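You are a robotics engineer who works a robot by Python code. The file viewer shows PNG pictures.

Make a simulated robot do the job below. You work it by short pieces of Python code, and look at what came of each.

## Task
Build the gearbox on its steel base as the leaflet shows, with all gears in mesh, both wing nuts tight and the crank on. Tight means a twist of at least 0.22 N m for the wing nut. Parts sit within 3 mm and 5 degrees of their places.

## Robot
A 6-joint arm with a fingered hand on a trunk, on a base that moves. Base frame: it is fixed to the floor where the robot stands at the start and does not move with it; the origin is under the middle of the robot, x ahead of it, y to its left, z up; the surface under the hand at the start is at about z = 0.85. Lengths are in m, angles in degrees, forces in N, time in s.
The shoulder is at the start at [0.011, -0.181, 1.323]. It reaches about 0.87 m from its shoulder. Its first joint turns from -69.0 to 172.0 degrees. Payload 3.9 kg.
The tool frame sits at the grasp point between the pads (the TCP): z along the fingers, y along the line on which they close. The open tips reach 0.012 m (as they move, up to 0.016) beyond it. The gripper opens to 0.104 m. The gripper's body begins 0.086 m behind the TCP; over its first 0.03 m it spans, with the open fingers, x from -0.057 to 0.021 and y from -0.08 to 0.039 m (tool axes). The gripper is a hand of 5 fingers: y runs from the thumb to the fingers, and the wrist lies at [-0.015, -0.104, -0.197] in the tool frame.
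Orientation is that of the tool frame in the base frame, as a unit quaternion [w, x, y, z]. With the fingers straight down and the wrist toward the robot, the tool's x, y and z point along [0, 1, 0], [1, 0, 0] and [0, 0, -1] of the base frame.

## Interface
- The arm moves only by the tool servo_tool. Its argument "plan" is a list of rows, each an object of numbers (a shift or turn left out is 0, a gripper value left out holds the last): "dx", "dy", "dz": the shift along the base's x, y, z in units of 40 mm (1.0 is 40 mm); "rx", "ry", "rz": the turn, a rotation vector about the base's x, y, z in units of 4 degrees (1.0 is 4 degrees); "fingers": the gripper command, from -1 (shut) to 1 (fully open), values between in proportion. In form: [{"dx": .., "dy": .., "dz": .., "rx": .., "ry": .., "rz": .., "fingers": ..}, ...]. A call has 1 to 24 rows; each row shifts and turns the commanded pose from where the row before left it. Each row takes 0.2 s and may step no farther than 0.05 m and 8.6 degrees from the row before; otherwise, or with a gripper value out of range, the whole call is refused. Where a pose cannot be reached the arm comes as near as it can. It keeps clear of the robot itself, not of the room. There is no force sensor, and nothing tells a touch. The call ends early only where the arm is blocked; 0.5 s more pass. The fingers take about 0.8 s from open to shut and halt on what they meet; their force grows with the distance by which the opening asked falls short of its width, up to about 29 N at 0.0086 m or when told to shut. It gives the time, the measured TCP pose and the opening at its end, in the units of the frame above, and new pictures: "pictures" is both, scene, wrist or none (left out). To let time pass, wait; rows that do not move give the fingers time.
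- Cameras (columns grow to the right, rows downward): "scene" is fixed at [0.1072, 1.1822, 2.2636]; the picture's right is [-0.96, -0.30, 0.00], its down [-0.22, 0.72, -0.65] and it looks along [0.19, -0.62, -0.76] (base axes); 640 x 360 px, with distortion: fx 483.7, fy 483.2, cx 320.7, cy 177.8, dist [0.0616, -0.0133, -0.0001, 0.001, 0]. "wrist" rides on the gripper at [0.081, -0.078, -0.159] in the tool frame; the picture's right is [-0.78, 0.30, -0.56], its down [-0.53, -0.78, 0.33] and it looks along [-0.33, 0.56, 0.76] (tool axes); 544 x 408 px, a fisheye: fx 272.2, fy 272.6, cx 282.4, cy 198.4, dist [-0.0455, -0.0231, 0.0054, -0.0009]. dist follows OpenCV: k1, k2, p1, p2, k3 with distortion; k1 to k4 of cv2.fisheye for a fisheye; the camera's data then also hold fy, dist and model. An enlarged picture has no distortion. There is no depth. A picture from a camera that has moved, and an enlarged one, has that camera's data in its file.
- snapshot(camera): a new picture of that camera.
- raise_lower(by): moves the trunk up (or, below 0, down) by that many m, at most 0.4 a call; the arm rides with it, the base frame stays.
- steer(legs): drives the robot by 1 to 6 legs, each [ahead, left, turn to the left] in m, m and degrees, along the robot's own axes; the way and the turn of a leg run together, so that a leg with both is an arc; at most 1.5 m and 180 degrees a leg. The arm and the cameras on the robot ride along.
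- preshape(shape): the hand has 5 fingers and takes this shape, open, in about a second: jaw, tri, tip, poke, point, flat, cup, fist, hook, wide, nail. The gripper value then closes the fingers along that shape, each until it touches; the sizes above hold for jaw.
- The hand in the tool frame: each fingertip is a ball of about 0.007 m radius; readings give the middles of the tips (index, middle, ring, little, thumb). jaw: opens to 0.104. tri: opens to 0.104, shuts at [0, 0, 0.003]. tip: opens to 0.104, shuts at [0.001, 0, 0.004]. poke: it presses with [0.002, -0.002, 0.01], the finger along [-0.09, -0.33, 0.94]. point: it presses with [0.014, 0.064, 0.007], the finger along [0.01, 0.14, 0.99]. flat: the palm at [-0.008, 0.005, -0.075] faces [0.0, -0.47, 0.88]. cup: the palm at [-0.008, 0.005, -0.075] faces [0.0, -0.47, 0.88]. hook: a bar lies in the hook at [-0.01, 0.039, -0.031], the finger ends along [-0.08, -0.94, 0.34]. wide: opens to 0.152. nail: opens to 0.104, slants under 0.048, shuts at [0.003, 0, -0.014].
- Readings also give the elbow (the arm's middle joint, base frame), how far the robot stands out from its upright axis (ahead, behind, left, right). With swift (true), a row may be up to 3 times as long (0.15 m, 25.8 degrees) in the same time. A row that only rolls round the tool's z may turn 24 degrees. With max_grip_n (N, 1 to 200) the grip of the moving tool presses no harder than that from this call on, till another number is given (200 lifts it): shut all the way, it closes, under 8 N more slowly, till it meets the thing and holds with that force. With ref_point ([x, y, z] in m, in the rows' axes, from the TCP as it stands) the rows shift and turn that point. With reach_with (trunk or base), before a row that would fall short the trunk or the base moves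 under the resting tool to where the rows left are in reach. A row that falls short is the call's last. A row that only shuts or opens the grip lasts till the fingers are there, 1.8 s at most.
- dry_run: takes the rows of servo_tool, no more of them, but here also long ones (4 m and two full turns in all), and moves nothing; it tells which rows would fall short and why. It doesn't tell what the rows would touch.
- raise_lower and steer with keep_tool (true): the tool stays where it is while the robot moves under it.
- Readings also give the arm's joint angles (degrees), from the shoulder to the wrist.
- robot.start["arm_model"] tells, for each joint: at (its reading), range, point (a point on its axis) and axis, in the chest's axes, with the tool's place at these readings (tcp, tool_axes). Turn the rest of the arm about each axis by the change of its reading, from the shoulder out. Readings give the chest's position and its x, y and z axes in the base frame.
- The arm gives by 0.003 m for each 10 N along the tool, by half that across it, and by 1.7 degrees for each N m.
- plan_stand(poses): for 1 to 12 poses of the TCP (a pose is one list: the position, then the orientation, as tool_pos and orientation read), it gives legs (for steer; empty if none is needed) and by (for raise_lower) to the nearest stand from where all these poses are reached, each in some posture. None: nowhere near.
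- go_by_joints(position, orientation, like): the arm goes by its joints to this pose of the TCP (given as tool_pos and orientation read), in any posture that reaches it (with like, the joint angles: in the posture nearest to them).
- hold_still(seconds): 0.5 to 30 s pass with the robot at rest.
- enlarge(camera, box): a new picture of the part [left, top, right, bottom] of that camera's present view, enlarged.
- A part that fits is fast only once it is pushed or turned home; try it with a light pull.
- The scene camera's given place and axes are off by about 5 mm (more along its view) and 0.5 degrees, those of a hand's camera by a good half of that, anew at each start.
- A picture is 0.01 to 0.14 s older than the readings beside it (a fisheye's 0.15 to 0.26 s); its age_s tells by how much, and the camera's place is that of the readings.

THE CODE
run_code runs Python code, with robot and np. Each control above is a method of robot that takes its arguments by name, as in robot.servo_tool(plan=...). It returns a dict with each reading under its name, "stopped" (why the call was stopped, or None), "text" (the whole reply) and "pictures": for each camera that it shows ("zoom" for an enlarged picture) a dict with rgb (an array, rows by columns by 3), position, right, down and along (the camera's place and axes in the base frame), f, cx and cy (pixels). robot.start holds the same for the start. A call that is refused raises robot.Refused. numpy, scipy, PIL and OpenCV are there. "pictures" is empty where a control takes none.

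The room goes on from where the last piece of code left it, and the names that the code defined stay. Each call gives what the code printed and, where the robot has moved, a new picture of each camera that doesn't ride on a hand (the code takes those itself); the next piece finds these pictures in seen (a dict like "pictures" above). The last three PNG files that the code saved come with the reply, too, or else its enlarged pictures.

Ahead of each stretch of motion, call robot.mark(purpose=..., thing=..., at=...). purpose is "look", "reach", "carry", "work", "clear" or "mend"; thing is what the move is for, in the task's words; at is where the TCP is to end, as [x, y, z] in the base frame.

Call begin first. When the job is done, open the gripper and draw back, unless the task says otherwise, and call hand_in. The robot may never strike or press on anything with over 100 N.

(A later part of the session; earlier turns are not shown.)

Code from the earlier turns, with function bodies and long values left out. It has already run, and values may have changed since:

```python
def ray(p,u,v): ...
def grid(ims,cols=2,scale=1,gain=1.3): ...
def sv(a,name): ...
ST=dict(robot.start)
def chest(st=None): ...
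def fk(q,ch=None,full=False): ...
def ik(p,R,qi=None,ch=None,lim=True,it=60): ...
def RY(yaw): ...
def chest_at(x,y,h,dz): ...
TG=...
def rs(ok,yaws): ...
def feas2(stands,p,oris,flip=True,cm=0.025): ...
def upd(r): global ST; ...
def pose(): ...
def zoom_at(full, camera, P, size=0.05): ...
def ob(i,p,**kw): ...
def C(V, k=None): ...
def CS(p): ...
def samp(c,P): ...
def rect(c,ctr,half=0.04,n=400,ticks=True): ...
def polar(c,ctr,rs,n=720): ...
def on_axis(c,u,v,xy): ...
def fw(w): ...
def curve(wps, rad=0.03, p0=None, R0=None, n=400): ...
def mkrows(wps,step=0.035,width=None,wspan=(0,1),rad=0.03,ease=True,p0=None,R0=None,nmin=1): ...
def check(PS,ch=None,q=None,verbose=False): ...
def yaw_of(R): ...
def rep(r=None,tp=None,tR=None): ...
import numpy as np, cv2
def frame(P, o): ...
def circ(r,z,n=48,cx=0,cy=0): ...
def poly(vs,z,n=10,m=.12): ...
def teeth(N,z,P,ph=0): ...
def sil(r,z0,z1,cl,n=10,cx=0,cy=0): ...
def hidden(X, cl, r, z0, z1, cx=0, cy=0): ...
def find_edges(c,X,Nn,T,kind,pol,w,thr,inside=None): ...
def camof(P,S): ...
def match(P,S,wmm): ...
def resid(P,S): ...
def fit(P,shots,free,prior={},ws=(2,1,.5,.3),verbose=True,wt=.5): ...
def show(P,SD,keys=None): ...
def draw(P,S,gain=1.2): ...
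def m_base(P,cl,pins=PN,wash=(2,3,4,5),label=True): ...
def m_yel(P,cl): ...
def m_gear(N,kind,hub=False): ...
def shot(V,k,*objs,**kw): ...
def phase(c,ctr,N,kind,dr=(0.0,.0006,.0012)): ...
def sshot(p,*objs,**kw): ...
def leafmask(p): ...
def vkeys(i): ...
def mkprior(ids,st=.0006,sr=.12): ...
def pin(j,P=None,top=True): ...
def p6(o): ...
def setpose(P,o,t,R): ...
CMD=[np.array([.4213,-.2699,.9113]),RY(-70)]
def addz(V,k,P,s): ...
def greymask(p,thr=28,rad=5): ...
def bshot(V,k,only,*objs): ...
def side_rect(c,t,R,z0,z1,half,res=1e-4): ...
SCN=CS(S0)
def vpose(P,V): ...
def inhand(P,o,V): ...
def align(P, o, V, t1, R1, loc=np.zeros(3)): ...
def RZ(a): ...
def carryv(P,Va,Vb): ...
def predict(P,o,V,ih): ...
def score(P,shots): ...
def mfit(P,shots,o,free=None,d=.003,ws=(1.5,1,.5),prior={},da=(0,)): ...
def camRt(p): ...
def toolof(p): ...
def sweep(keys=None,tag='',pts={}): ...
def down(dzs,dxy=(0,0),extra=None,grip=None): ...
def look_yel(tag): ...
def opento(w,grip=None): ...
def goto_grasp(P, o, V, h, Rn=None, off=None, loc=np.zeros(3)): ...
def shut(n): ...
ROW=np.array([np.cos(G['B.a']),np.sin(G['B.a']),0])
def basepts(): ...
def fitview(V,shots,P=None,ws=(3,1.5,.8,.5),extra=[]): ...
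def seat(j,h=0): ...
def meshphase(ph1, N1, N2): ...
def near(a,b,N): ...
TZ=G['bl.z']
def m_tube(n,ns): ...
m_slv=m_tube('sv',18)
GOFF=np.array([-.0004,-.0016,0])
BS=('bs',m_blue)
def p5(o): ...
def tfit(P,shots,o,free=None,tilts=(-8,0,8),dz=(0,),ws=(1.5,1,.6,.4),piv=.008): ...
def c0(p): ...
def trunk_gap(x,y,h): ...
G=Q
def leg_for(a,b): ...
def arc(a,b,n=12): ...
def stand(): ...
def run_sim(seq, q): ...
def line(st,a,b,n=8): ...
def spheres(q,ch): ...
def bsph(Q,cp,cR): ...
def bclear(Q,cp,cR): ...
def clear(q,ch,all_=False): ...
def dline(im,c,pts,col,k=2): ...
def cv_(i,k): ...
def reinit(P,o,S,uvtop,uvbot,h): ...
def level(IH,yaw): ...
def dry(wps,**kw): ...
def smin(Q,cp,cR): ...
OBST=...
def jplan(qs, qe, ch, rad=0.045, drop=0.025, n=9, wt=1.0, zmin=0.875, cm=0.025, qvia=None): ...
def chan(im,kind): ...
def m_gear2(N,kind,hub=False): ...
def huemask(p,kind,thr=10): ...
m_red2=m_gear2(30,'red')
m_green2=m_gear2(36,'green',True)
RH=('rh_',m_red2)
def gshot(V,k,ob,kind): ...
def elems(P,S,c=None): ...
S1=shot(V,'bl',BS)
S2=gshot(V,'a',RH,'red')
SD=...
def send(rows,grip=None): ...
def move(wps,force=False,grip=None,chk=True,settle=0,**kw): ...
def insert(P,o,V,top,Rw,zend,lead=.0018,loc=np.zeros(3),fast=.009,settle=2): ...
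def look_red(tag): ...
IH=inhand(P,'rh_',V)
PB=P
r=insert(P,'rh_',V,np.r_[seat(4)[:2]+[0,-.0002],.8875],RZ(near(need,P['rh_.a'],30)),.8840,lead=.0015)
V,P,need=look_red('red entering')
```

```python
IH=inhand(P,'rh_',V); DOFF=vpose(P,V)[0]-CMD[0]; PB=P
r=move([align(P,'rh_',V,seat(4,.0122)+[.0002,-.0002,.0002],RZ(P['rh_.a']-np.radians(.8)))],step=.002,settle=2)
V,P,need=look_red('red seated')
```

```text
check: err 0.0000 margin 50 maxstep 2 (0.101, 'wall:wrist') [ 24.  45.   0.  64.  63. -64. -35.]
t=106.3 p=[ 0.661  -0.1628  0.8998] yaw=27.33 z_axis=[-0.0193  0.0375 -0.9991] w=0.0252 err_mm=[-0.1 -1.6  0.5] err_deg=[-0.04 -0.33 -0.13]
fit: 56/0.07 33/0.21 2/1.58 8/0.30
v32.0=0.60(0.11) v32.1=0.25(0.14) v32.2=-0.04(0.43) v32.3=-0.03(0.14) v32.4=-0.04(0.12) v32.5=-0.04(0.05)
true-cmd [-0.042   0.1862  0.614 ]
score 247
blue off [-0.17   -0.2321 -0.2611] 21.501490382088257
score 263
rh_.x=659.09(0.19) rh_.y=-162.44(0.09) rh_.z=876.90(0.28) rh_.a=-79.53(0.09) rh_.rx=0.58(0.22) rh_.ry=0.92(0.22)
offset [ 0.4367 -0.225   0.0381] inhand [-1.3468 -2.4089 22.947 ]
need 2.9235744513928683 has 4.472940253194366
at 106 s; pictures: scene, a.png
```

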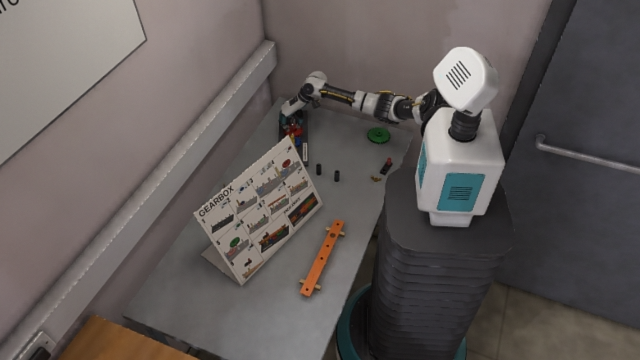

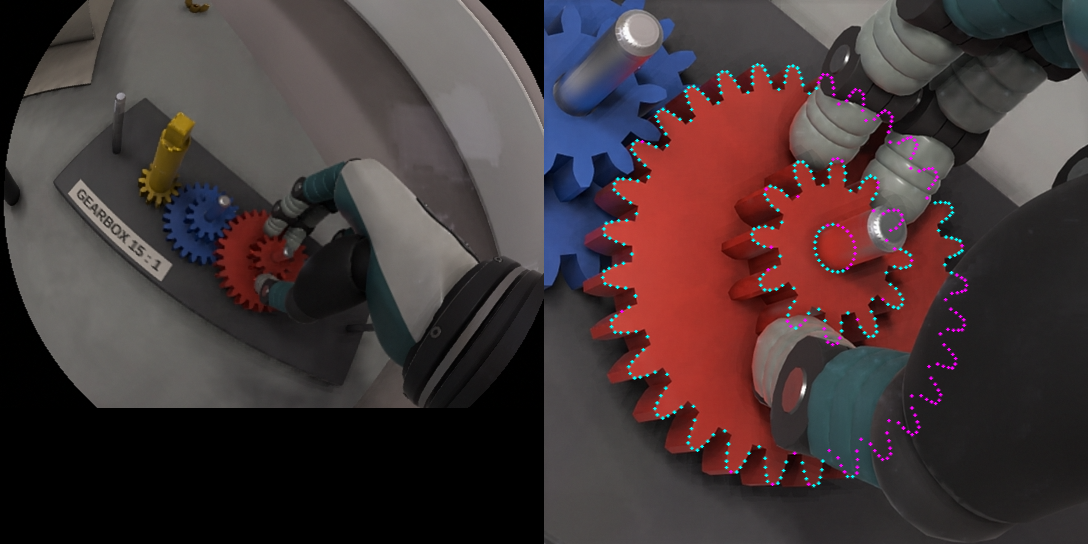

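```python
PSEAT=dict(P); G['rs.a']=P['rh_.a']; G['bs.a']=P['bs.a']
st3=[(round(trunk_gap(0,y,h)-g_,3),y,h,dz) for g_ in (.018,.035,.05) for y in (.16,.18,.2,.22) for h in (-4,-1,2,5) for dz in (0,)]
yw=np.arange(-120,141,10); F3={}; C3={}
for k in ('green','greenhi','sl1','sl2','pin5','pin5lo','pin6','pin6lo','pin1','pin1lo'):
    F3[k],_,C3[k]=feas2(st3,TG[k],[(y,) for y in yw],cm=.015)
for k in ('pin5','pin6','pin1'): F3[k]&=F3.pop(k+'lo')
F3['green']&=F3.pop('greenhi')
sc=sum(F3[k].any(1)*3+np.minimum(F3[k].sum(1),4)*.3 for k in F3)+5*F3['green'].any(1)
for i in np.argsort(-sc)[:10]: print(st3[i],'; '.join(k+rs(F3[k][i],yw) for k in F3),(C3['greenhi'][i]*F3['green'][i]).max().round(3))
for D_ in [(.06,.19,1,0),(.045,.19,2,0)]:
  for yaw in (-90,-80,-70):
    for z in (.871,.90,.93):
        q,e=ik(np.array([.32,-.267,z]),RY(yaw),[-20,45,0,115,0,-90,90],chest_at(*D_)); print(D_,yaw,z,np.round(q),round(e,4),clear(q,chest_at(*D_)))
```

```text
(0.068, 0.2, -1, 0) green -100..-70; sl1 50..90; sl2 50..90; pin5 -80..30; pin6 -50..-10; pin1 40..90 0.061
(0.046, 0.18, 2, 0) green -90..-70; sl1 50..100; sl2 50..90; pin5 -70..30; pin6 -40..-10; pin1 30..90 0.06
(0.026, 0.16, 5, 0) green -90..-70; sl1 50..100; sl2 60..100; pin5 -70..30; pin6 -40..-10; pin1 30..100 0.06
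(0.064, 0.2, 2, 0) green -100..-90; sl1 30..100; sl2 40..100; pin5 -80..30; pin6 -50..0; pin1 30..90 0.061
(0.07, 0.22, -1, 0) green -100..-80; sl1 30..90; sl2 30..90; pin5 -80..20; pin6 -40..-20; pin1 30..90 0.061
(0.066, 0.22, 2, 0) green -100..-90; sl1 20..100; sl2 20..100; pin5 -80..30; pin6 -50..-10; pin1 10..90 0.06
(0.041, 0.16, 5, 0) green -90..-80; sl1 50..100; sl2 50..100; pin5 -80..30; pin6 -50..0; pin1 30..90 0.058
(0.058, 0.16, 5, 0) green -90..-80; sl1 50..100; sl2 50..100; pin5 -90..40; pin6 -70..10; pin1 30..90 0.043
(0.044, 0.2, 5, 0) green -100..-90; sl1 20..100; sl2 30..100; pin5 -80..20; pin6 -40..-10; pin1 10..90 0.05
(0.063, 0.18, 2, 0) green -90..-80; sl1 50..90; sl2 50..90; pin5 -80..40; pin6 -60..0; pin1 40..90 0.06
(0.06, 0.19, 1, 0) -90 0.871 [-23.  35.   0. 116.  -4. -98. 103.] 0.0 (0.055, 'wall:hand')
(0.06, 0.19, 1, 0) -90 0.9 [ -25.   41.    0.  122.    1. -103.  107.] 0.0 (0.055, 'wall:hand')
(0.06, 0.19, 1, 0) -90 0.93 [ -28.   50.    0.  127.   10. -106.  114.] 0.0 (0.029, 'wall:elbow')
(0.06, 0.19, 1, 0) -80 0.871 [-29.  39.   0. 119.  -3. -91. 100.] 0.0 (0.048, 'wall:hand')
(0.06, 0.19, 1, 0) -80 0.9 [-32.  47.   0. 124.   3. -94. 106.] 0.0 (0.038, 'wall:elbow')
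(0.06, 0.19, 1, 0) -80 0.93 [-44.  72.   0. 131.  18. -90. 129.] 0.0022 (-0.029, 'wall:elbow')
(0.06, 0.19, 1, 0) -70 0.871 [-35.  45.   0. 120.  -1. -82.  99.] 0.0 (0.043, 'wall:hand')
(0.06, 0.19, 1, 0) -70 0.9 [-41.  58.   0. 126.   6. -84. 110.] 0.0 (-0.0, 'wall:elbow')
(0.06, 0.19, 1, 0) -70 0.93 [-48.  75.   0. 132.  16. -83. 125.] 0.0356 (-0.033, 'wall:elbow')
(0.045, 0.19, 2, 0) -90 0.871 [-22.  35.   0. 115.  -4. -99. 103.] 0.0 (0.055, 'wall:hand')
(0.045, 0.19, 2, 0) -90 0.9 [ -23.   40.    0.  120.    1. -103.  106.] 0.0 (0.055, 'wall:hand')
(0.045, 0.19, 2, 0) -90 0.93 [ -25.   49.    0.  126.    9. -106.  113.] 0.0 (0.033, 'wall:elbow')
(0.045, 0.19, 2, 0) -80 0.871 [-27.  39.   0. 117.  -2. -91. 100.] 0.0 (0.048, 'wall:hand')
(0.045, 0.19, 2, 0) -80 0.9 [-29.  46.   0. 123.   4. -95. 105.] 0.0 (0.04, 'wall:elbow')
(0.045, 0.19, 2, 0) -80 0.93 [-37.  63.   0. 129.  15. -95. 120.] 0.0 (-0.012, 'wall:elbow')
(0.045, 0.19, 2, 0) -70 0.871 [-33.  44.   0. 119.  -0. -83.  98.] 0.0 (0.043, 'wall:hand')
(0.045, 0.19, 2, 0) -70 0.9 [-38.  56.   0. 125.   6. -85. 108.] 0.0 (0.005, 'wall:elbow')
(0.045, 0.19, 2, 0) -70 0.93 [-47.  75.   0. 131.  17. -83. 125.] 0.0303 (-0.035, 'wall:elbow')
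at 106 s; pictures: none, as the robot has not moved
```

```python
D_=(.058,.18,3,0); print(trunk_gap(*D_[:3])); gr=frame(G,'gr')[0]; Rp=RY(-88); g=np.r_[gr[:2],TZ+.0215]-Rp@GOFF
chC=chest(); sC=stand(); dch=chC[0]-chest_at(*sC)[0]
qh,e=ik(g+[0,0,.028],Rp,[-25,41,0,122,1,-103,107],chest_at(*D_)); pC,RC=fk(qh,chest_at(*sC)); print(np.round(qh),pC,yaw_of(RC),min(clear(qh,chest_at(*s)) for s in arc(sC,D_)),min(trunk_gap(*s[:3]) for s in arc(sC,D_)))
qs,e1=ik(CMD[0]+[-.001,0,.048],RY(27),ST['joint angles'],chC); qe,e2=ik(pC,RC,qh,chC)
OBST=[o for o in OBST]; W_,Q_=jplan(qs,qe,chC,rad=.04,drop=.013,zmin=.875); print(np.array([np.r_[p,yaw_of(R)] for p,R in W_]))
rows,PS=mkrows(W_,p0=CMD[0],R0=CMD[1],step=.038); ok=check(PS); d=robot.dry_run(plan=rows[:24]); print(len(rows),d['text'])
if ok and 'would fall short' not in d['text']:
    robot.mark(purpose='clear',thing='red gear',at=[.66,-.162,.948])
    r=opento(.046); rep(r)
    robot.mark(purpose='reach',thing='green gear',at=[float(x) for x in g])
    r=move(W_,step=.038)
```

```text
0.021462801259946485
[ -29.   44.    0.  124.    3. -101.  111.] [ 0.3952 -0.153   0.8998] -77.09966373745377 (0.041, 'wall:elbow') 0.019854946172327165
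plan: cost 1.7 tilt 2 smin 0.036 clear 0.061 marg 13
[[  0.6601  -0.1612   0.9473  27.    ]
 [  0.6301  -0.16     0.9508  14.0928]
 [  0.5953  -0.1568   0.9463   4.1323]
 [  0.5745  -0.1497   0.9392  -5.3083]
 [  0.5528  -0.1469   0.9309 -15.2244]
 [  0.5269  -0.1464   0.9225 -26.2172]
 [  0.4971  -0.1477   0.9155 -38.0984]
 [  0.4646  -0.1501   0.9097 -50.618 ]
 [  0.4305  -0.1524   0.9046 -63.6708]
 [  0.3952  -0.153    0.8998 -77.0997]]
check: err 0.0000 margin 13 maxstep 17 (0.061, 'wall:elbow') [ -30.   45.    0.  124.    3. -102.  112.]
17 every row is in reach
fingertips at the last pose, as now bent (base frame): [[0.408, -0.17, 0.896], [0.39, -0.172, 0.896], [0.37, -0.155, 0.966], [0.358, -0.157, 0.971], [0.389, -0.133, 0.897]]
t=107.9 p=[ 0.661  -0.1623  0.8997] yaw=27.33 z_axis=[-0.0193  0.0375 -0.9991] w=0.0461
check: err 0.0000 margin 13 maxstep 17 (0.06, 'wall:elbow') [ -30.   45.    0.  125.    3. -102.  112.]
t=112.6 p=[ 0.3954 -0.1537  0.9   ] yaw=-77.26 z_axis=[-0.006  -0.0007 -1.    ] w=0.0461 err_mm=[ 0.2 -0.7  0.2] err_deg=[-0.04  0.34 -0.16]
at 113 s; pictures: scene
```

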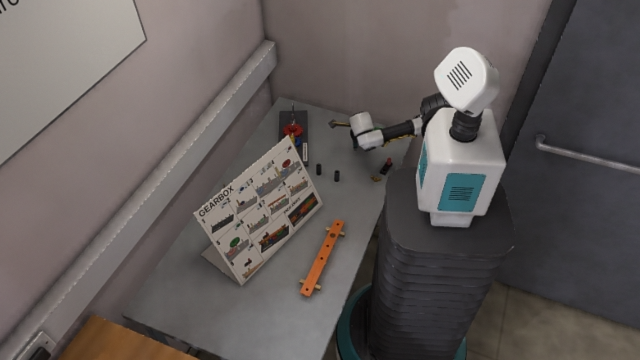

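```python
r=upd(robot.steer(legs=[leg_for(stand(),D_)])); print(r['stopped'],stand(),trunk_gap(*stand()[:3]),ST['joint angles']); rep(r)
CMD[:]=pose()
V=sweep(tag='over green',pts={'a':(gr+[0,0,.012],.056)})
GR2=('gr',m_green2); DOFF=np.zeros(3); S=gshot(V,'a',GR2,'green'); P=fitview(V,[S],ws=(4,2.5,1.5,.8,.5))
print('in tool',inhand(P,'gr',V)[0]*1e3)
sv(grid([V['full'],draw(P,S,1)],2,gain=1.1),'a.png')
```

```text
None (0.0586, 0.1806, 3.3, 0.0010000000000000009) 0.020573938369040867 [-28.8, 44.0, 0.0, 124.7, 3.2, -102.8, 111.1]
t=114.5 p=[ 0.3197 -0.2687  0.8989] yaw=-87.94 z_axis=[-0.004   0.0019 -1.    ] w=0.0461
fit: 337/0.09
v33.0=-0.50(0.11) v33.1=-4.69(0.10) v33.2=-2.10(0.24) v33.3=-0.01(0.11) v33.4=0.02(0.12) v33.5=-0.01(0.05)
true-cmd [-0.0868 -3.7037  1.2275]
in tool [ 1.1685 -5.5203 50.8411]
at 114 s; pictures: scene, a.png
```

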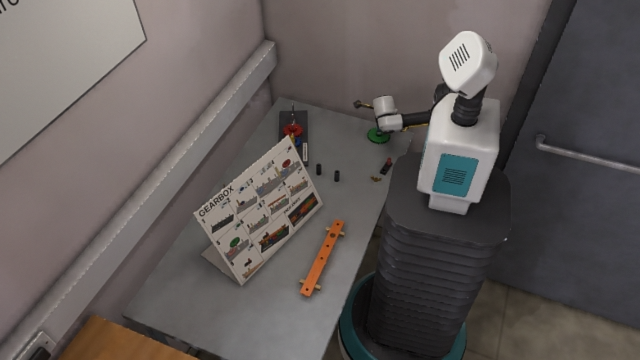

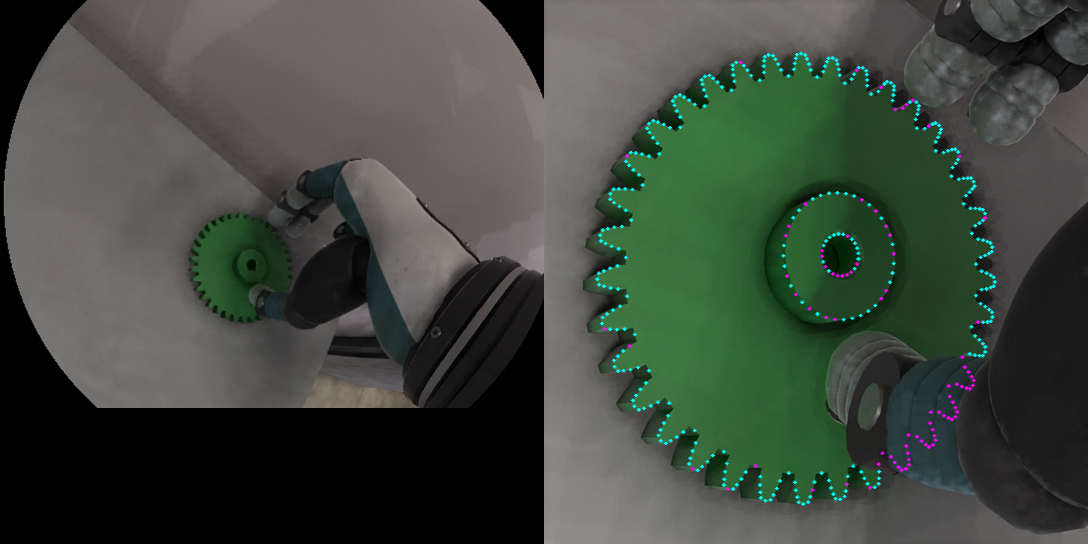

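```python
p1,R1=goto_grasp(P,'gr',V,.0213,RY(-88)); print(p1-CMD[0])
r=move([(p1+[0,0,.014],R1),(p1,R1)],step=.012,width=.04)
r=shut(15)
V2=sweep(tag='grip green',pts={'a':(gr+[0,0,.012],.056)})
GH=('gh',m_green2); carryv(P,V,V2); setpose(P,'gh',*frame(P,'gr'))
S=gshot(V2,'a',GH,'green'); P,SD=mfit(P,[S],'gh',d=.0015,da=(0,-3,3)); show(P,SD); IH=inhand(P,'gh',V2); print(IH[0]*1e3,IH[1][:,2])
sv(draw(P,S,1.2),'a.png')
need=meshphase(G['rs.a']+G['redph'],12,36); y0=yaw_of(vpose(P,V2)[1])
yaw=y0+np.degrees(near(need,P['gh.a']+np.radians(14-y0),36)-P['gh.a']); print(np.degrees(need),yaw)
ch=chest(); Rt=RY(yaw); DOFF=np.array([.0,.0005,.0008]); tgt=pin(5)+[0,0,.007]-Rt@IH[0]-DOFF-ROW*.003; print(tgt)
qs,e1=ik(CMD[0]+[.003,.001,.018],CMD[1],ST['joint angles'],ch); qe,e2=ik(tgt+[-.008,0,.005]-ROW*.002,Rt,[30,30,0,60,35,-60,-20],ch)
W_,Q_=jplan(qs,qe,ch,rad=.048,drop=.022,zmin=.868,wt=1.5); W_=W_+[(tgt,Rt)]; print(np.array([np.r_[p,yaw_of(R)] for p,R in W_]))
rows,PS=mkrows(W_,p0=CMD[0],R0=CMD[1],step=.032); ok=check(PS); d=robot.dry_run(plan=rows[:24]); print(len(rows),d['text'])
```

```text
[ 0.0012  0.0039 -0.0295]
check: err 0.0000 margin 13 maxstep 4 (0.037, 'wall:elbow') [-26.  36.   0. 118.  -3. -98. 106.]
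t=115.6 p=[ 0.3217 -0.2637  0.8716] yaw=-87.94 z_axis=[-0.004   0.0019 -1.    ] w=0.0407 err_mm=[0.8 1.1 2.2] err_deg=[-0.05  0.29  0.02]
t=116.4 p=[ 0.3216 -0.2638  0.8718] yaw=-87.94 z_axis=[-0.004   0.0019 -1.    ] w=0.0287
[[0.0083, 0.0196, 0.0039], [-0.0098, 0.0181, 0.0039], [-0.0249, -0.0073, -0.0554], [-0.0369, -0.0077, -0.0621], [0.0001, -0.0222, 0.0023]]
score 216
gh.x=319.90(0.14) gh.y=-270.25(0.16) gh.z=848.05(0.27) gh.a=2.20(0.09) gh.rx=0.10(0.21) gh.ry=-0.07(0.24)
[-0.6194  0.7671 22.7402] [-0.0038  0.0018 -1.    ]
4.751196529428375 14.536434202365513
[ 0.6765 -0.2169  0.9478]
code73:24: RuntimeWarning: invalid value encountered in arccos
  print('plan: cost %.1f tilt %.0f smin %.3f clear %.3f marg %.0f'%(s.cost,np.degrees(np.arccos(-R[:,2,2].max())),(sg*smin(Q,cp,cR)).min(),bclear(Q,cp,cR).min(),np.minimum(Q-RG[:,0],RG[:,1]-Q)[:,IDX].min()))
plan: cost 1.8 tilt nan smin 0.049 clear 0.055 marg 14
[[  0.3239  -0.2638   0.8874 -87.9584]
 [  0.3667  -0.2615   0.8988 -75.2199]
 [  0.4089  -0.256    0.9093 -62.8569]
 [  0.4506  -0.2496   0.9191 -50.9514]
 [  0.4914  -0.2429   0.9286 -39.4528]
 [  0.531   -0.2364   0.9376 -28.2873]
 [  0.5694  -0.2299   0.9463 -17.3298]
 [  0.6061  -0.224    0.954   -6.4699]
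 [  0.6408  -0.2176   0.9596   4.4194]
 [  0.6679  -0.2151   0.9528  14.5363]
 [  0.6765  -0.2169   0.9478  14.5364]]
check: err 0.0000 margin 15 maxstep 10 (0.055, 'wall:hand') [ 39.  27.   0.  64.  37. -71. -24.]
19 every row is in reach
fingertips at the last pose, as now bent (base frame): [[0.694, -0.205, 0.946], [0.696, -0.222, 0.946], [0.676, -0.243, 1.005], [0.678, -0.255, 1.012], [0.655, -0.223, 0.947]]
at 116 s; pictures: scene, a.png
```

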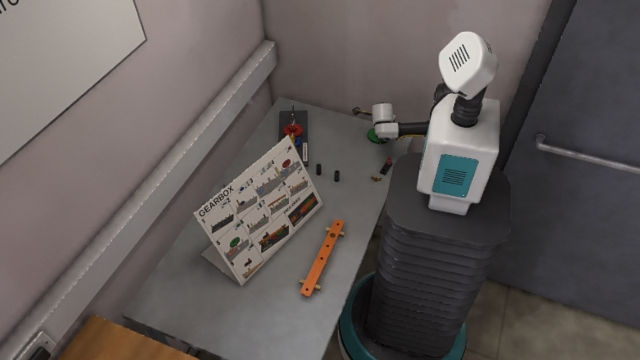

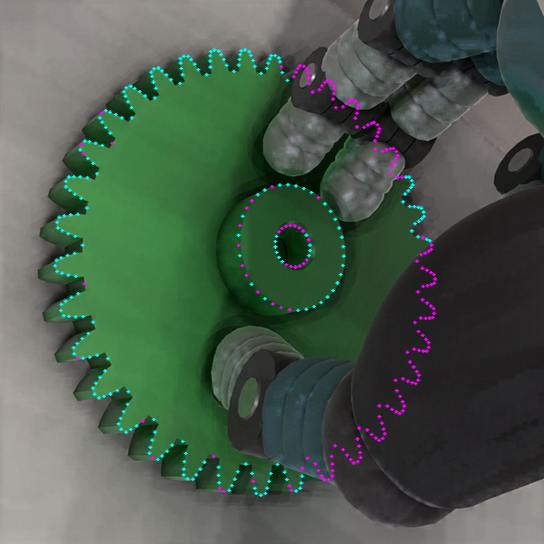

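```python
r,ok=send([{'dz':.0008/.04,'fingers':-1},{'dz':0},{'dz':0},{'dz':0}]); CMD[0]=CMD[0]+[0,0,.0008]; rep(r,*CMD); print(ST['fingertips'])
V2=sweep(tag='grip green 2',pts={'a':(gr+[0,0,.012],.056)})
carryv(P,V,V2); S=gshot(V2,'a',GH,'green'); P,SD=mfit(P,[S],'gh',d=.002); show(P,SD); IH=inhand(P,'gh',V2); print(IH[0]*1e3,IH[1][:,2])
sv(draw(P,S,1.2),'a.png')
```

```text
t=117.7 p=[ 0.3214 -0.2642  0.8718] yaw=-87.94 z_axis=[-0.004   0.0019 -1.    ] w=0.0186 err_mm=[0.5 0.6 1.6] err_deg=[-0.05  0.29  0.02]
[[0.0086, 0.0147, 0.0045], [-0.0086, 0.014, 0.0037], [-0.0251, -0.0068, -0.0633], [-0.036, -0.0068, -0.068], [0.0001, -0.018, 0.0023]]
score 222
gh.x=319.92(0.13) gh.y=-268.73(0.13) gh.z=847.97(0.24) gh.a=2.30(0.09) gh.rx=0.07(0.20) gh.ry=-0.07(0.22)
[-0.2886 -1.1244 22.8696] [-0.0045  0.0012 -1.    ]
at 118 s; pictures: scene, a.png
```

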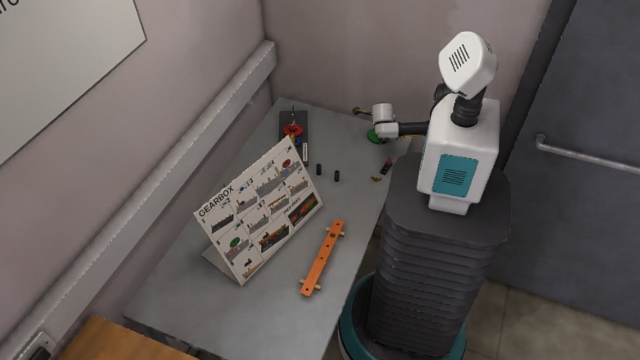

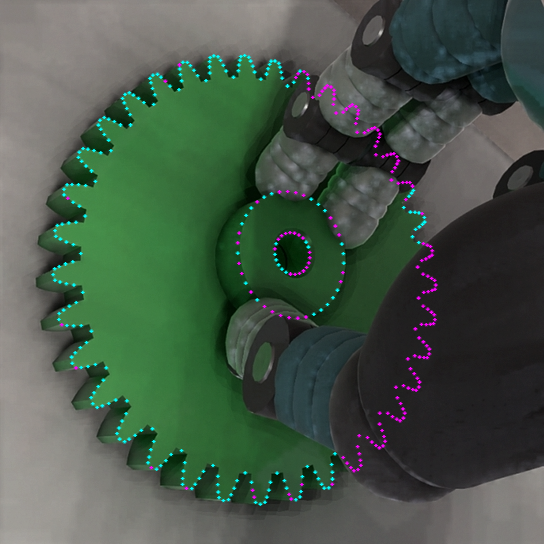

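```python
robot.mark(purpose='carry',thing='green gear',at=[.678,-.2197,.912])
r=move([W_[0]],step=.008,settle=2); print(ST['fingertips'])
V2=sweep(tag='green lifted',pts={'a':(pose()[0]-[0,0,.01],.056)})
carryv(P,V,V2); predict(P,'gh',V2,IH); S=gshot(V2,'a',GH,'green'); P,SD=mfit(P,[S],'gh',d=.002); show(P,SD); IH=inhand(P,'gh',V2); print(IH[0]*1e3,IH[1][:,2])
sv(draw(P,S,1.2),'a.png')
```

```text
check: err 0.0000 margin 14 maxstep 1 (0.055, 'wall:hand') [ -27.   39.    0.  122.   -1. -101.  107.]
t=119.2 p=[ 0.3245 -0.263   0.8891] yaw=-87.94 z_axis=[-0.004   0.0019 -1.    ] w=0.018 err_mm=[0.6 0.8 1.7] err_deg=[-0.05  0.29  0.02]
[[0.0086, 0.0147, 0.0045], [-0.0086, 0.014, 0.0037], [-0.0249, -0.0038, -0.0664], [-0.0373, -0.0057, -0.0698], [0.0001, -0.018, 0.0023]]
score 220
gh.x=323.08(0.14) gh.y=-266.32(0.14) gh.z=864.95(0.25) gh.a=5.89(0.09) gh.rx=0.20(0.20) gh.ry=-0.47(0.23)
[-0.7543 -1.2659 23.1142] [-0.0125  0.0039 -0.9999]
at 119 s; pictures: scene, a.png
```

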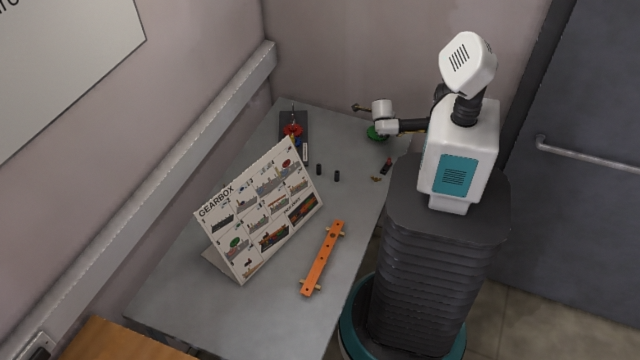

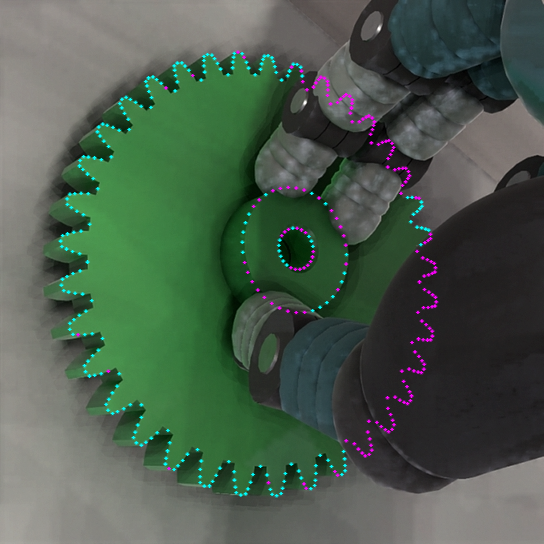

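```python
yaw=y0+np.degrees(near(need,P['gh.a']+np.radians(14-y0),36)-P['gh.a']); Rt=RY(yaw); tgt=pin(5)+[0,0,.007]-Rt@IH[0]-DOFF-ROW*.002; print(yaw,tgt)
r=move(W_[1:-2]+[(tgt+[-.008,0,.005]-ROW*.002,Rt),(tgt,Rt)],step=.032,settle=2)
RS=('rs',m_red2); setpose(G,'rs',seat(4,.0122),RZ(G['rs.a']))
def look_green(tag,ref):
    V=sweep(tag=tag,pts=dict(basepts(),a=(pose()[0]-[0,0,.01],.056),rs=(seat(4,.025),.048),bl=(seat(3,.012),.04),t4=(pin(4),.02)))
    sh=[bshot(V,k,o) for k,o in (('label',['label']),('p1',['p1','t1']),('bl',['t3']),('t4',['t4'])) if k in V['z']]
    P=fitview(V,sh,ws=(4,2.5,1.5,.8,.5))
    S1=gshot(V,'rs',RS,'red'); P,SD=mfit(P,[S1],'rs',free=['rs.x','rs.y','rs.z','rs.a'],d=.0005,da=(0,-3,3)); print('red off',(frame(P,'rs')[0]-seat(4,.0122))*1e3,np.degrees(P['rs.a']))
    predict(P,'gh',V,IH); S2=gshot(V,'a',GH,'green'); P,SD=mfit(P,[S2],'gh',d=.0015,da=(0,-3,3)); show(P,SD); print('offset',(frame(P,'gh')[0]-ref)*1e3,'inhand',inhand(P,'gh',V)[0]*1e3)
    s=zoom_at(SCN,'scene',frame(P,'gh')[0]+[0,0,.01],.06); S3=sshot(s,GH,mask=huemask(s,'green',12)); Q,SD=mfit(P,[S3],'gh',free=['gh.x','gh.y','gh.a'],d=.0007); print('scene diff',(frame(Q,'gh')[0]-frame(P,'gh')[0])*1e3,np.degrees(Q['gh.a']-P['gh.a']))
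    need=meshphase(P['rs.a']+G['redph'],12,36); print('need',np.degrees(need),'has',np.degrees(P['gh.a'])%10)
    sv(grid([V['full'],draw(P,S2,1),draw(P,S1,1)],3,.85,gain=1),'a.png'); return V,P,need
V,P,need=look_green('green over pin5',pin(5))
```

```text
10.845277699674583 [ 0.6788 -0.2173  0.9482]
check: err 0.0000 margin 14 maxstep 10 (0.056, 'wall:hand') [ 38.  27.   0.  65.  34. -70. -20.]
t=124.1 p=[ 0.679  -0.2186  0.9496] yaw=10.71 z_axis=[ 0.0072 -0.0007 -1.    ] w=0.0182 err_mm=[ 0.2 -1.3  1.4] err_deg=[-0.04 -0.41 -0.13]
fit: 63/0.14 33/0.08 0/0.00 3/2.08
v37.0=2.36(0.38) v37.1=0.19(0.62) v37.2=-0.19(0.86) v37.3=-0.01(0.14) v37.4=-0.03(0.14) v37.5=-0.03(0.10)
true-cmd [0.5483 0.2234 1.1187]
score 330
red off [ 0.5021 -0.9173 -0.1996] -79.00150090471492
score 218
gh.x=678.44(0.17) gh.y=-217.88(0.14) gh.z=926.34(0.27) gh.a=103.34(0.12) gh.rx=0.15(0.26) gh.ry=0.66(0.26)
offset [0.0637 1.815  7.4485] inhand [-0.528  -1.1723 22.9808]
score 208
scene diff [-0.3784 -0.1947  0.    ] -0.04829514386177878
need 4.576010248731474 has 3.335682060979906
at 124 s; pictures: scene, a.png
```

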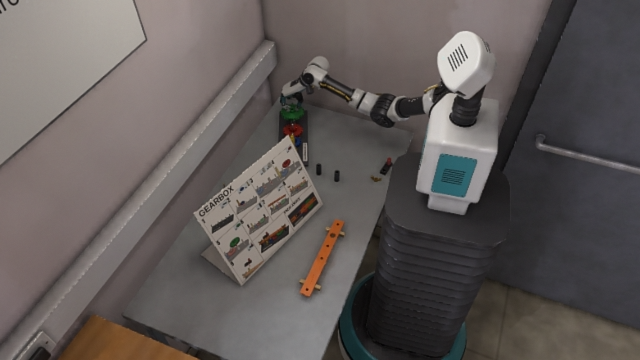

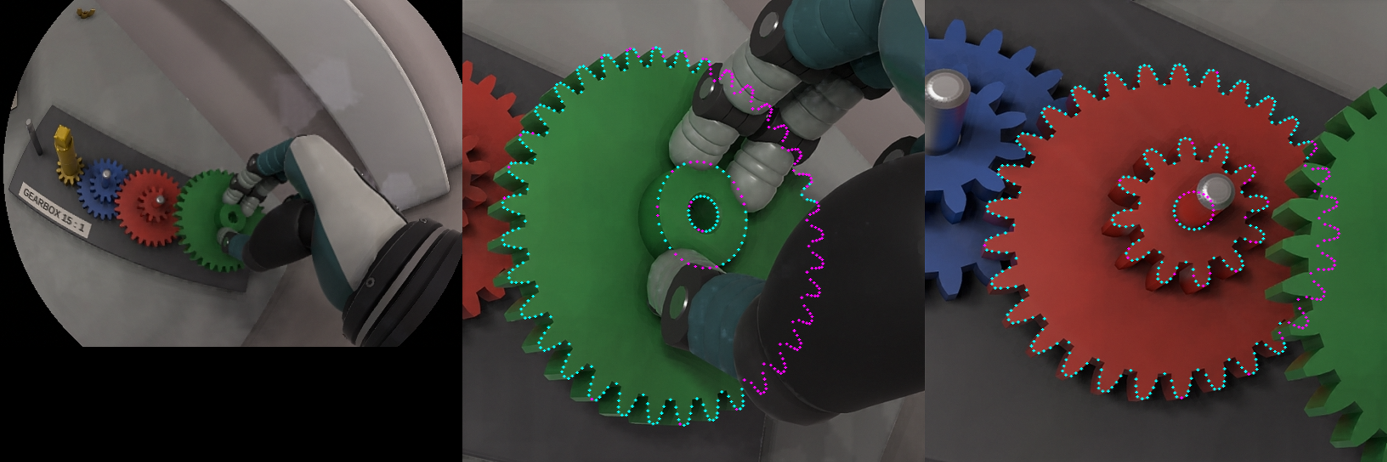

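```python
IH=inhand(P,'gh',V); DOFF=vpose(P,V)[0]-CMD[0]; G['rs.a']=P['rs.a']
P['gh.x']-=.0003; P['gh.y']+=.0002
r=insert(P,'gh',V,pin(5),RZ(near(need,P['gh.a'],36)),.9022)
V,P,need=look_green('green above mesh',seat(5,.0242))
```

```text
t=126.6 p=[ 0.6791 -0.2194  0.9258] yaw=11.93 z_axis=[ 0.0141  0.0015 -0.9999] w=0.0182 err_mm=[ 0.3 -0.1  1.7] err_deg=[ 0.22 -0.14 -0.16]
fit: 58/0.13 30/0.13 0/0.00 9/0.80
v38.0=0.25(0.33) v38.1=0.73(0.15) v38.2=-0.99(0.64) v38.3=-0.03(0.14) v38.4=-0.01(0.14) v38.5=0.01(0.10)
true-cmd [0.5469 0.2725 1.2811]
score 322
red off [ 0.7282 -0.3946 -0.691 ] -78.91571071990272
score 229
gh.x=678.80(0.15) gh.y=-219.91(0.12) gh.z=902.21(0.25) gh.a=105.32(0.09) gh.rx=0.04(0.22) gh.ry=0.20(0.21)
offset [ 0.4224 -0.2168 13.3508] inhand [-0.7891 -1.0568 23.1354]
score 226
scene diff [-0.633  -0.2108  0.    ] -0.04185822015475422
need 4.547413520460741 has 5.321139085457403
at 127 s; pictures: scene, a.png
```

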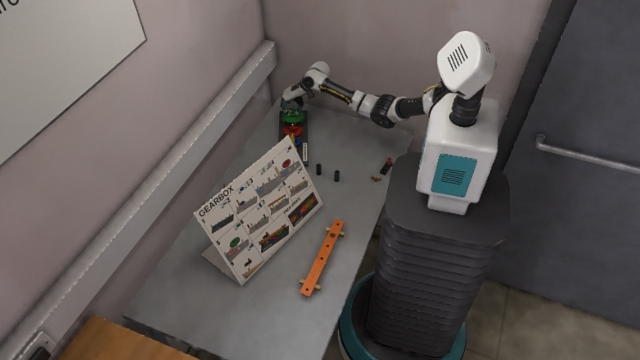

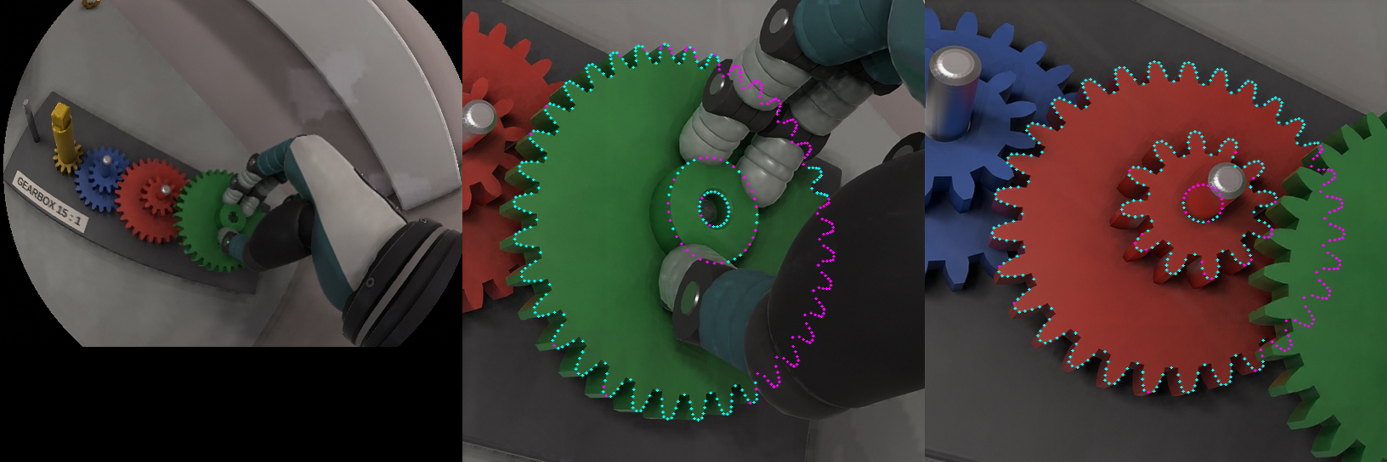

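```python
IH=inhand(P,'gh',V); DOFF=vpose(P,V)[0]-CMD[0]; G['rs.a']=P['rs.a']; t=frame(P,'gh')[0]
r=insert(P,'gh',V,np.r_[t[:2],.8995],RZ(near(need,P['gh.a'],36)-np.radians(.2)),.8958,lead=.0012)
V,P,need=look_green('green entering',seat(5,.0242))
```

```text
t=128.3 p=[ 0.6789 -0.2203  0.9211] yaw=11.28 z_axis=[ 0.0146 -0.0042 -0.9999] w=0.0182 err_mm=[ 0.2 -1.   3.4] err_deg=[-0.06  0.02  0.17]
fit: 62/0.08 31/0.08 0/0.00 5/0.30
v39.0=0.84(0.39) v39.1=1.50(0.25) v39.2=-0.90(0.59) v39.3=-0.02(0.14) v39.4=-0.01(0.14) v39.5=-0.01(0.11)
true-cmd [0.3999 0.156  1.2548]
score 330
red off [ 0.5496 -0.4906 -0.9209] -79.02161591267938
score 226
gh.x=678.49(0.15) gh.y=-220.06(0.12) gh.z=895.97(0.24) gh.a=105.08(0.09) gh.rx=-0.06(0.21) gh.ry=0.32(0.20)
offset [ 0.1115 -0.3693  7.1159] inhand [-0.653  -1.1179 22.9412]
score 220
scene diff [-0.3578 -0.1837  0.    ] -0.006876999410901962
need 4.582715251386294 has 5.082185958759979
at 128 s; pictures: scene, a.png
```

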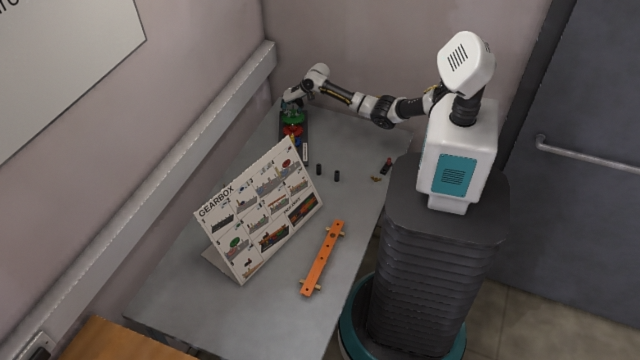

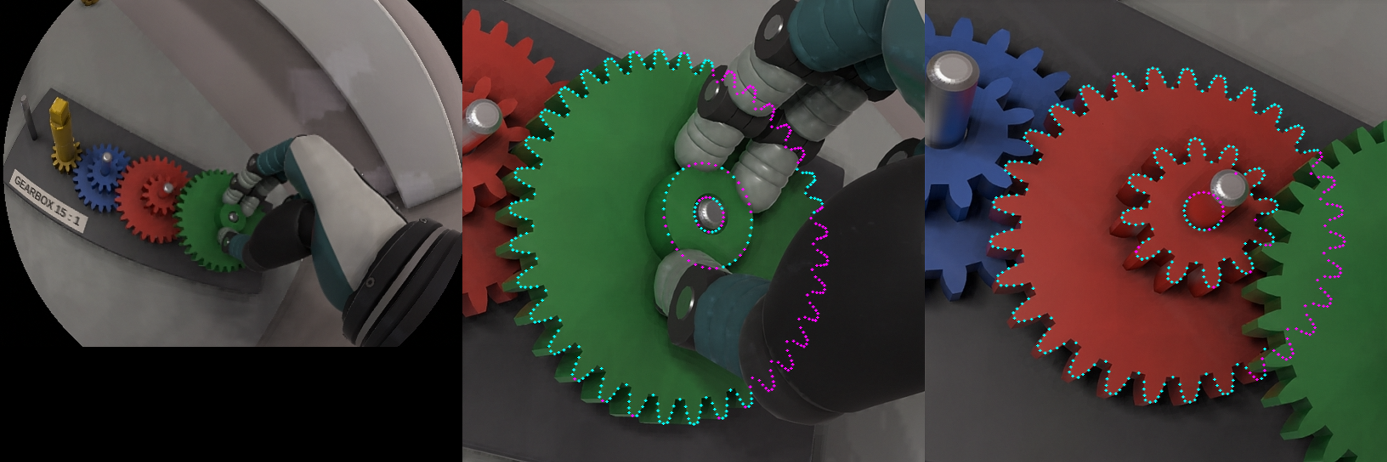

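```python
IH=inhand(P,'gh',V); G['rs.a']=P['rs.a']
r=down([-.002,-.0025,-.002,-.0009],extra=[{'dz':0}]*2)
V,P,need=look_green('green seated',seat(5,.0242))
```

```text
t=129.7 p=[ 0.6792 -0.2204  0.9129] yaw=11.28 z_axis=[ 0.0146 -0.0042 -0.9999] w=0.0182 err_mm=[ 0.5 -1.1  2.6] err_deg=[-0.06  0.02  0.17]
fit: 61/0.11 32/0.08 0/0.00 0/0.00
v40.0=0.65(0.47) v40.1=0.24(0.56) v40.2=-0.29(0.75) v40.3=-0.02(0.15) v40.4=-0.03(0.14) v40.5=0.00(0.13)
true-cmd [ 0.3988 -0.1433  2.2645]
score 322
red off [ 0.2059 -0.9063 -0.2087] -80.13027473153547
score 223
gh.x=678.57(0.15) gh.y=-220.49(0.12) gh.z=889.49(0.24) gh.a=105.52(0.09) gh.rx=-0.35(0.21) gh.ry=0.28(0.21)
offset [ 0.1918 -0.7911  0.6311] inhand [-0.8396 -1.0969 23.034 ]
score 227
scene diff [-0.8533  0.9215  0.    ] -0.1456156665485193
need 4.952268191004993 has 5.520950424602901
at 130 s; pictures: scene, a.png
```

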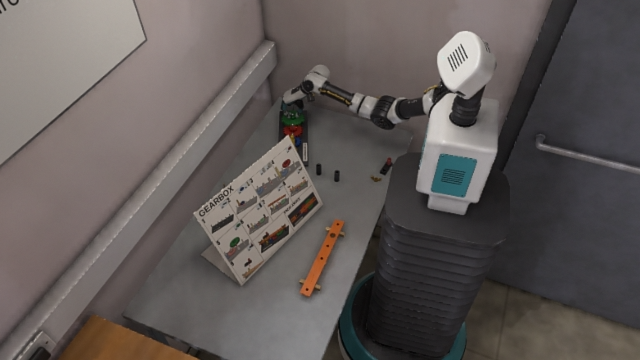

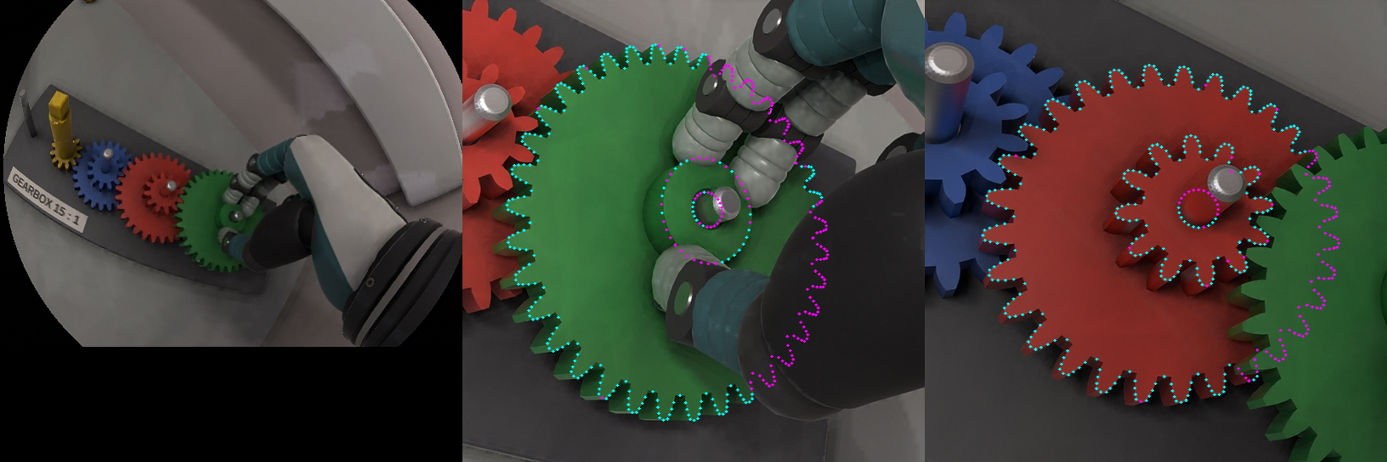

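```python
G['rs.a']=P['rs.a']; G['gs.a']=P['gh.a']
k1=frame(G,'k1')[0]; Rp=RY(62); DOFF=np.array([-.003,.002,.001]); g=k1+[0,0,.0445]-Rp@GOFF-DOFF; ch=chest()
qs,e1=ik(CMD[0]+[-.002,0,.04],RY(11),ST['joint angles'],ch); qe,e2=ik(g+[0,0,.024],Rp,[0,10,0,100,40,-80,-50],ch); print(np.round(qe),e2)
OB0=list(OBST); OBST=[o for o in OB0 if abs(o[0][0]-.496)>.001]
W_,Q_=jplan(qs,qe,ch,rad=.035,drop=.013,zmin=.905); print(np.array([np.r_[p,yaw_of(R)] for p,R in W_]))
rows,PS=mkrows(W_,p0=CMD[0],R0=CMD[1],step=.038); ok=check(PS); d=robot.dry_run(plan=rows[:24]); print(len(rows),d['text'])
def look_tube(o,m,ctr,size,tag):
    V=sweep(tag=tag,pts={'a':(ctr,size)}); P=dict(G); S=shot(V,'a',(o,m))
    for i in range(3): P['v%s.%d'%(V['id'],i)]=float((CMD[0]+DOFF-V['pose'][0])[i])
    P,SD=mfit(P,[S],o,free=[o+'.x',o+'.y',o+'.z'],d=.0025,prior={o+'.z':(TZ,.0015)}); show(P,SD); print('in tool',inhand(P,o,V)[0]*1e3)
    sv(grid([V['full'],draw(P,S,1.5)],2,gain=1),'a.png'); return V,P
if ok and 'would fall short' not in d['text']:
    robot.mark(purpose='clear',thing='green gear',at=[.677,-.22,.95])
    r=opento(.04); rep(r)
    robot.mark(purpose='reach',thing='black sleeve',at=[float(x) for x in g])
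    r=move(W_,step=.038,settle=2)
    V,P=look_tube('k1',m_slv,k1+[0,0,.025],.035,'over sleeve 1')
    s=zoom_at(SCN,'scene',pose()[0]+[0,0,.03],.09); sv(grid([s],1,1.5,gain=1.5),'b.png')
```

```text
[ 10.  15.   0. 111.  46. -95. -44.] 3.68435361867548e-06
plan: cost 0.8 tilt nan smin 0.085 clear 0.055 marg 20
[[ 0.6767 -0.2192  0.9503 10.9999]
 [ 0.6561 -0.1955  0.9491 17.4095]
 [ 0.6336 -0.171   0.9487 23.9472]
 [ 0.6104 -0.1462  0.9485 30.4417]
 [ 0.5874 -0.1216  0.9471 36.7278]
 [ 0.5678 -0.0963  0.9416 42.3875]
 [ 0.5511 -0.0706  0.9355 47.5838]
 [ 0.5344 -0.0455  0.9289 52.5578]
 [ 0.5174 -0.0209  0.9226 57.3684]
 [ 0.4997  0.0028  0.9168 62.0004]]
check: err 0.0000 margin 20 maxstep 9 (0.06, 'table:elbow') [ 10.  15.   0. 111.  46. -95. -44.]
11 every row is in reach
fingertips at the last pose, as now bent (base frame): [[0.499, 0.02, 0.914], [0.514, 0.011, 0.914], [0.52, -0.013, 0.984], [0.53, -0.02, 0.988], [0.491, -0.013, 0.915]]
t=131.3 p=[ 0.6792 -0.2193  0.912 ] yaw=11.28 z_axis=[ 0.0146 -0.0042 -0.9999] w=0.0406
check: err 0.0000 margin 20 maxstep 9 (0.06, 'table:elbow') [ 10.  15.   0. 111.  46. -95. -44.]
t=135.0 p=[0.5004 0.0016 0.9182] yaw=61.98 z_axis=[ 0.0005  0.0019 -1.    ] w=0.0406 err_mm=[ 0.7 -1.2  1.4] err_deg=[ 0.11 -0.03 -0.02]
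score 87
k1.x=494.29(0.24) k1.y=2.99(0.08) k1.z=848.24(0.45)
in tool [ 1.0959 -3.0363 69.5309]
at 135 s; pictures: scene, a.png, b.png
```

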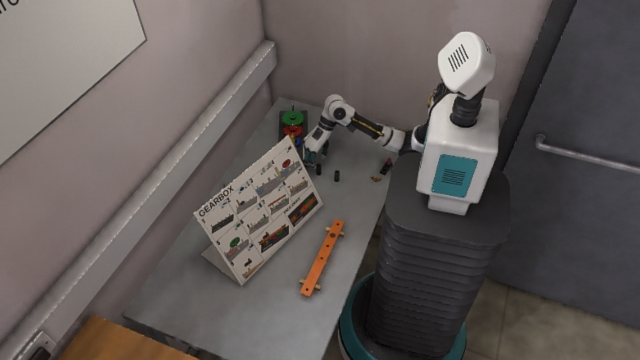

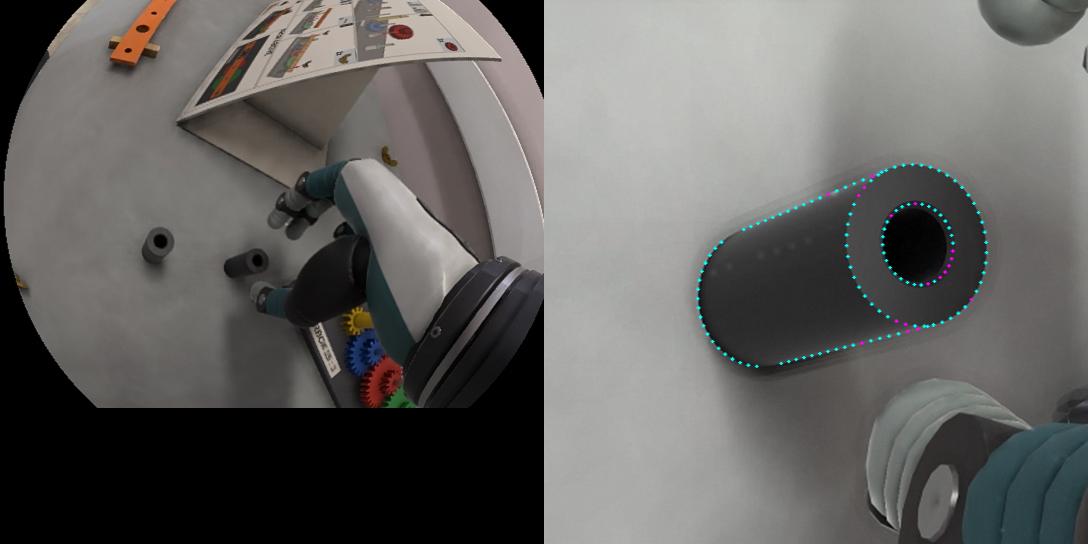

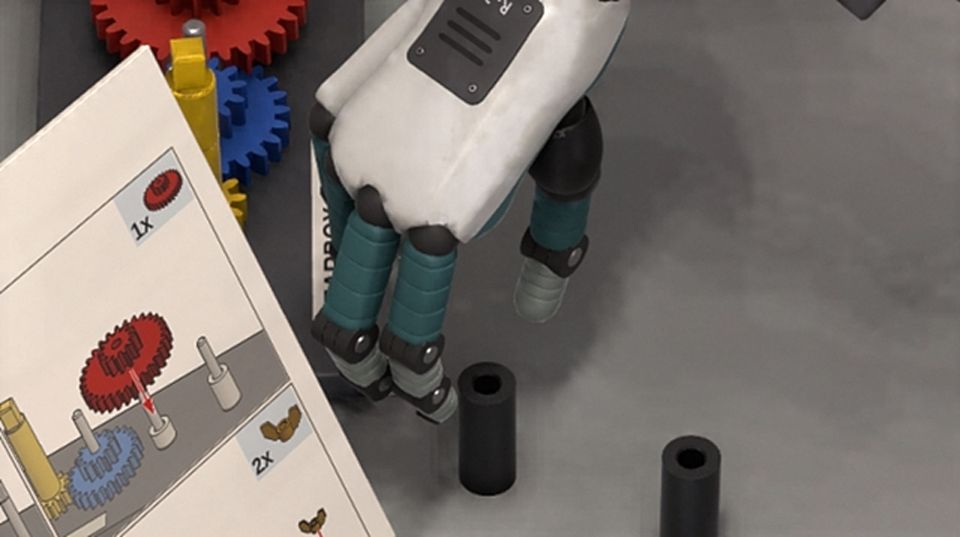

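```python
c=C(V); tp,R=V['pose']; o,d=ray(c,340,231); o=R.T@(o-tp); d=R.T@d; print('ring joint',[o+d*(x-o[0])/d[0] for x in (-.017,-.021)])
p1,R1=goto_grasp(P,'k1',V,.0445,RY(62)); print(p1-CMD[0])
r=move([(p1+[0,0,.014],R1),(p1,R1)],step=.012,width=.034)
def shut(n,wait=2):
    r=upd(robot.servo_tool(plan=[{'fingers':-1}]+[{'dz':0}]*wait,max_grip_n=n)); rep(r); print(r['fingertips']); return r
r=shut(10,3)
V2=sweep(tag='grip sleeve 1',pts={'a':(k1+[0,0,.025],.035)})
KH=('kh',m_slv); carryv(P,V,V2); setpose(P,'kh',*frame(P,'k1'))
S=shot(V2,'a',KH); P,SD=mfit(P,[S],'kh',free=p5('kh'),d=.002); show(P,SD); IH=inhand(P,'kh',V2); print(IH[0]*1e3,IH[1][:,2])
sv(draw(P,S,1.5),'a.png')
```

```text
ring joint [array([-0.017 ,  0.0166, -0.0433]), array([-0.021 ,  0.0204, -0.0385])]
[-0.002  -0.0002 -0.025 ]
check: err 0.0000 margin 20 maxstep 1 (0.056, 'table:elbow') [  9.  14.   0. 108.  44. -92. -47.]
t=136.3 p=[0.4991 0.001  0.8937] yaw=61.98 z_axis=[ 0.0034 -0.0029 -1.    ] w=0.0326 err_mm=[ 1.4 -1.6  2. ] err_deg=[ 0.12 -0.16 -0.07]
t=138.3 p=[0.4991 0.0009 0.8939] yaw=61.98 z_axis=[ 0.0034 -0.0029 -1.    ] w=0.0145
[[0.0084, 0.0127, 0.0036], [-0.0089, 0.0096, 0.0027], [-0.0251, -0.0071, -0.062], [-0.0352, -0.0079, -0.0678], [-0.0007, -0.0165, 0.0029]]
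score 73
kh.x=493.66(0.30) kh.y=1.56(0.14) kh.z=850.43(0.61) kh.rx=-1.21(0.16) kh.ry=-0.91(0.20)
[-1.4672 -2.5647 43.4713] [ 0.0217  0.01   -0.9997]
at 138 s; pictures: scene, a.png
```

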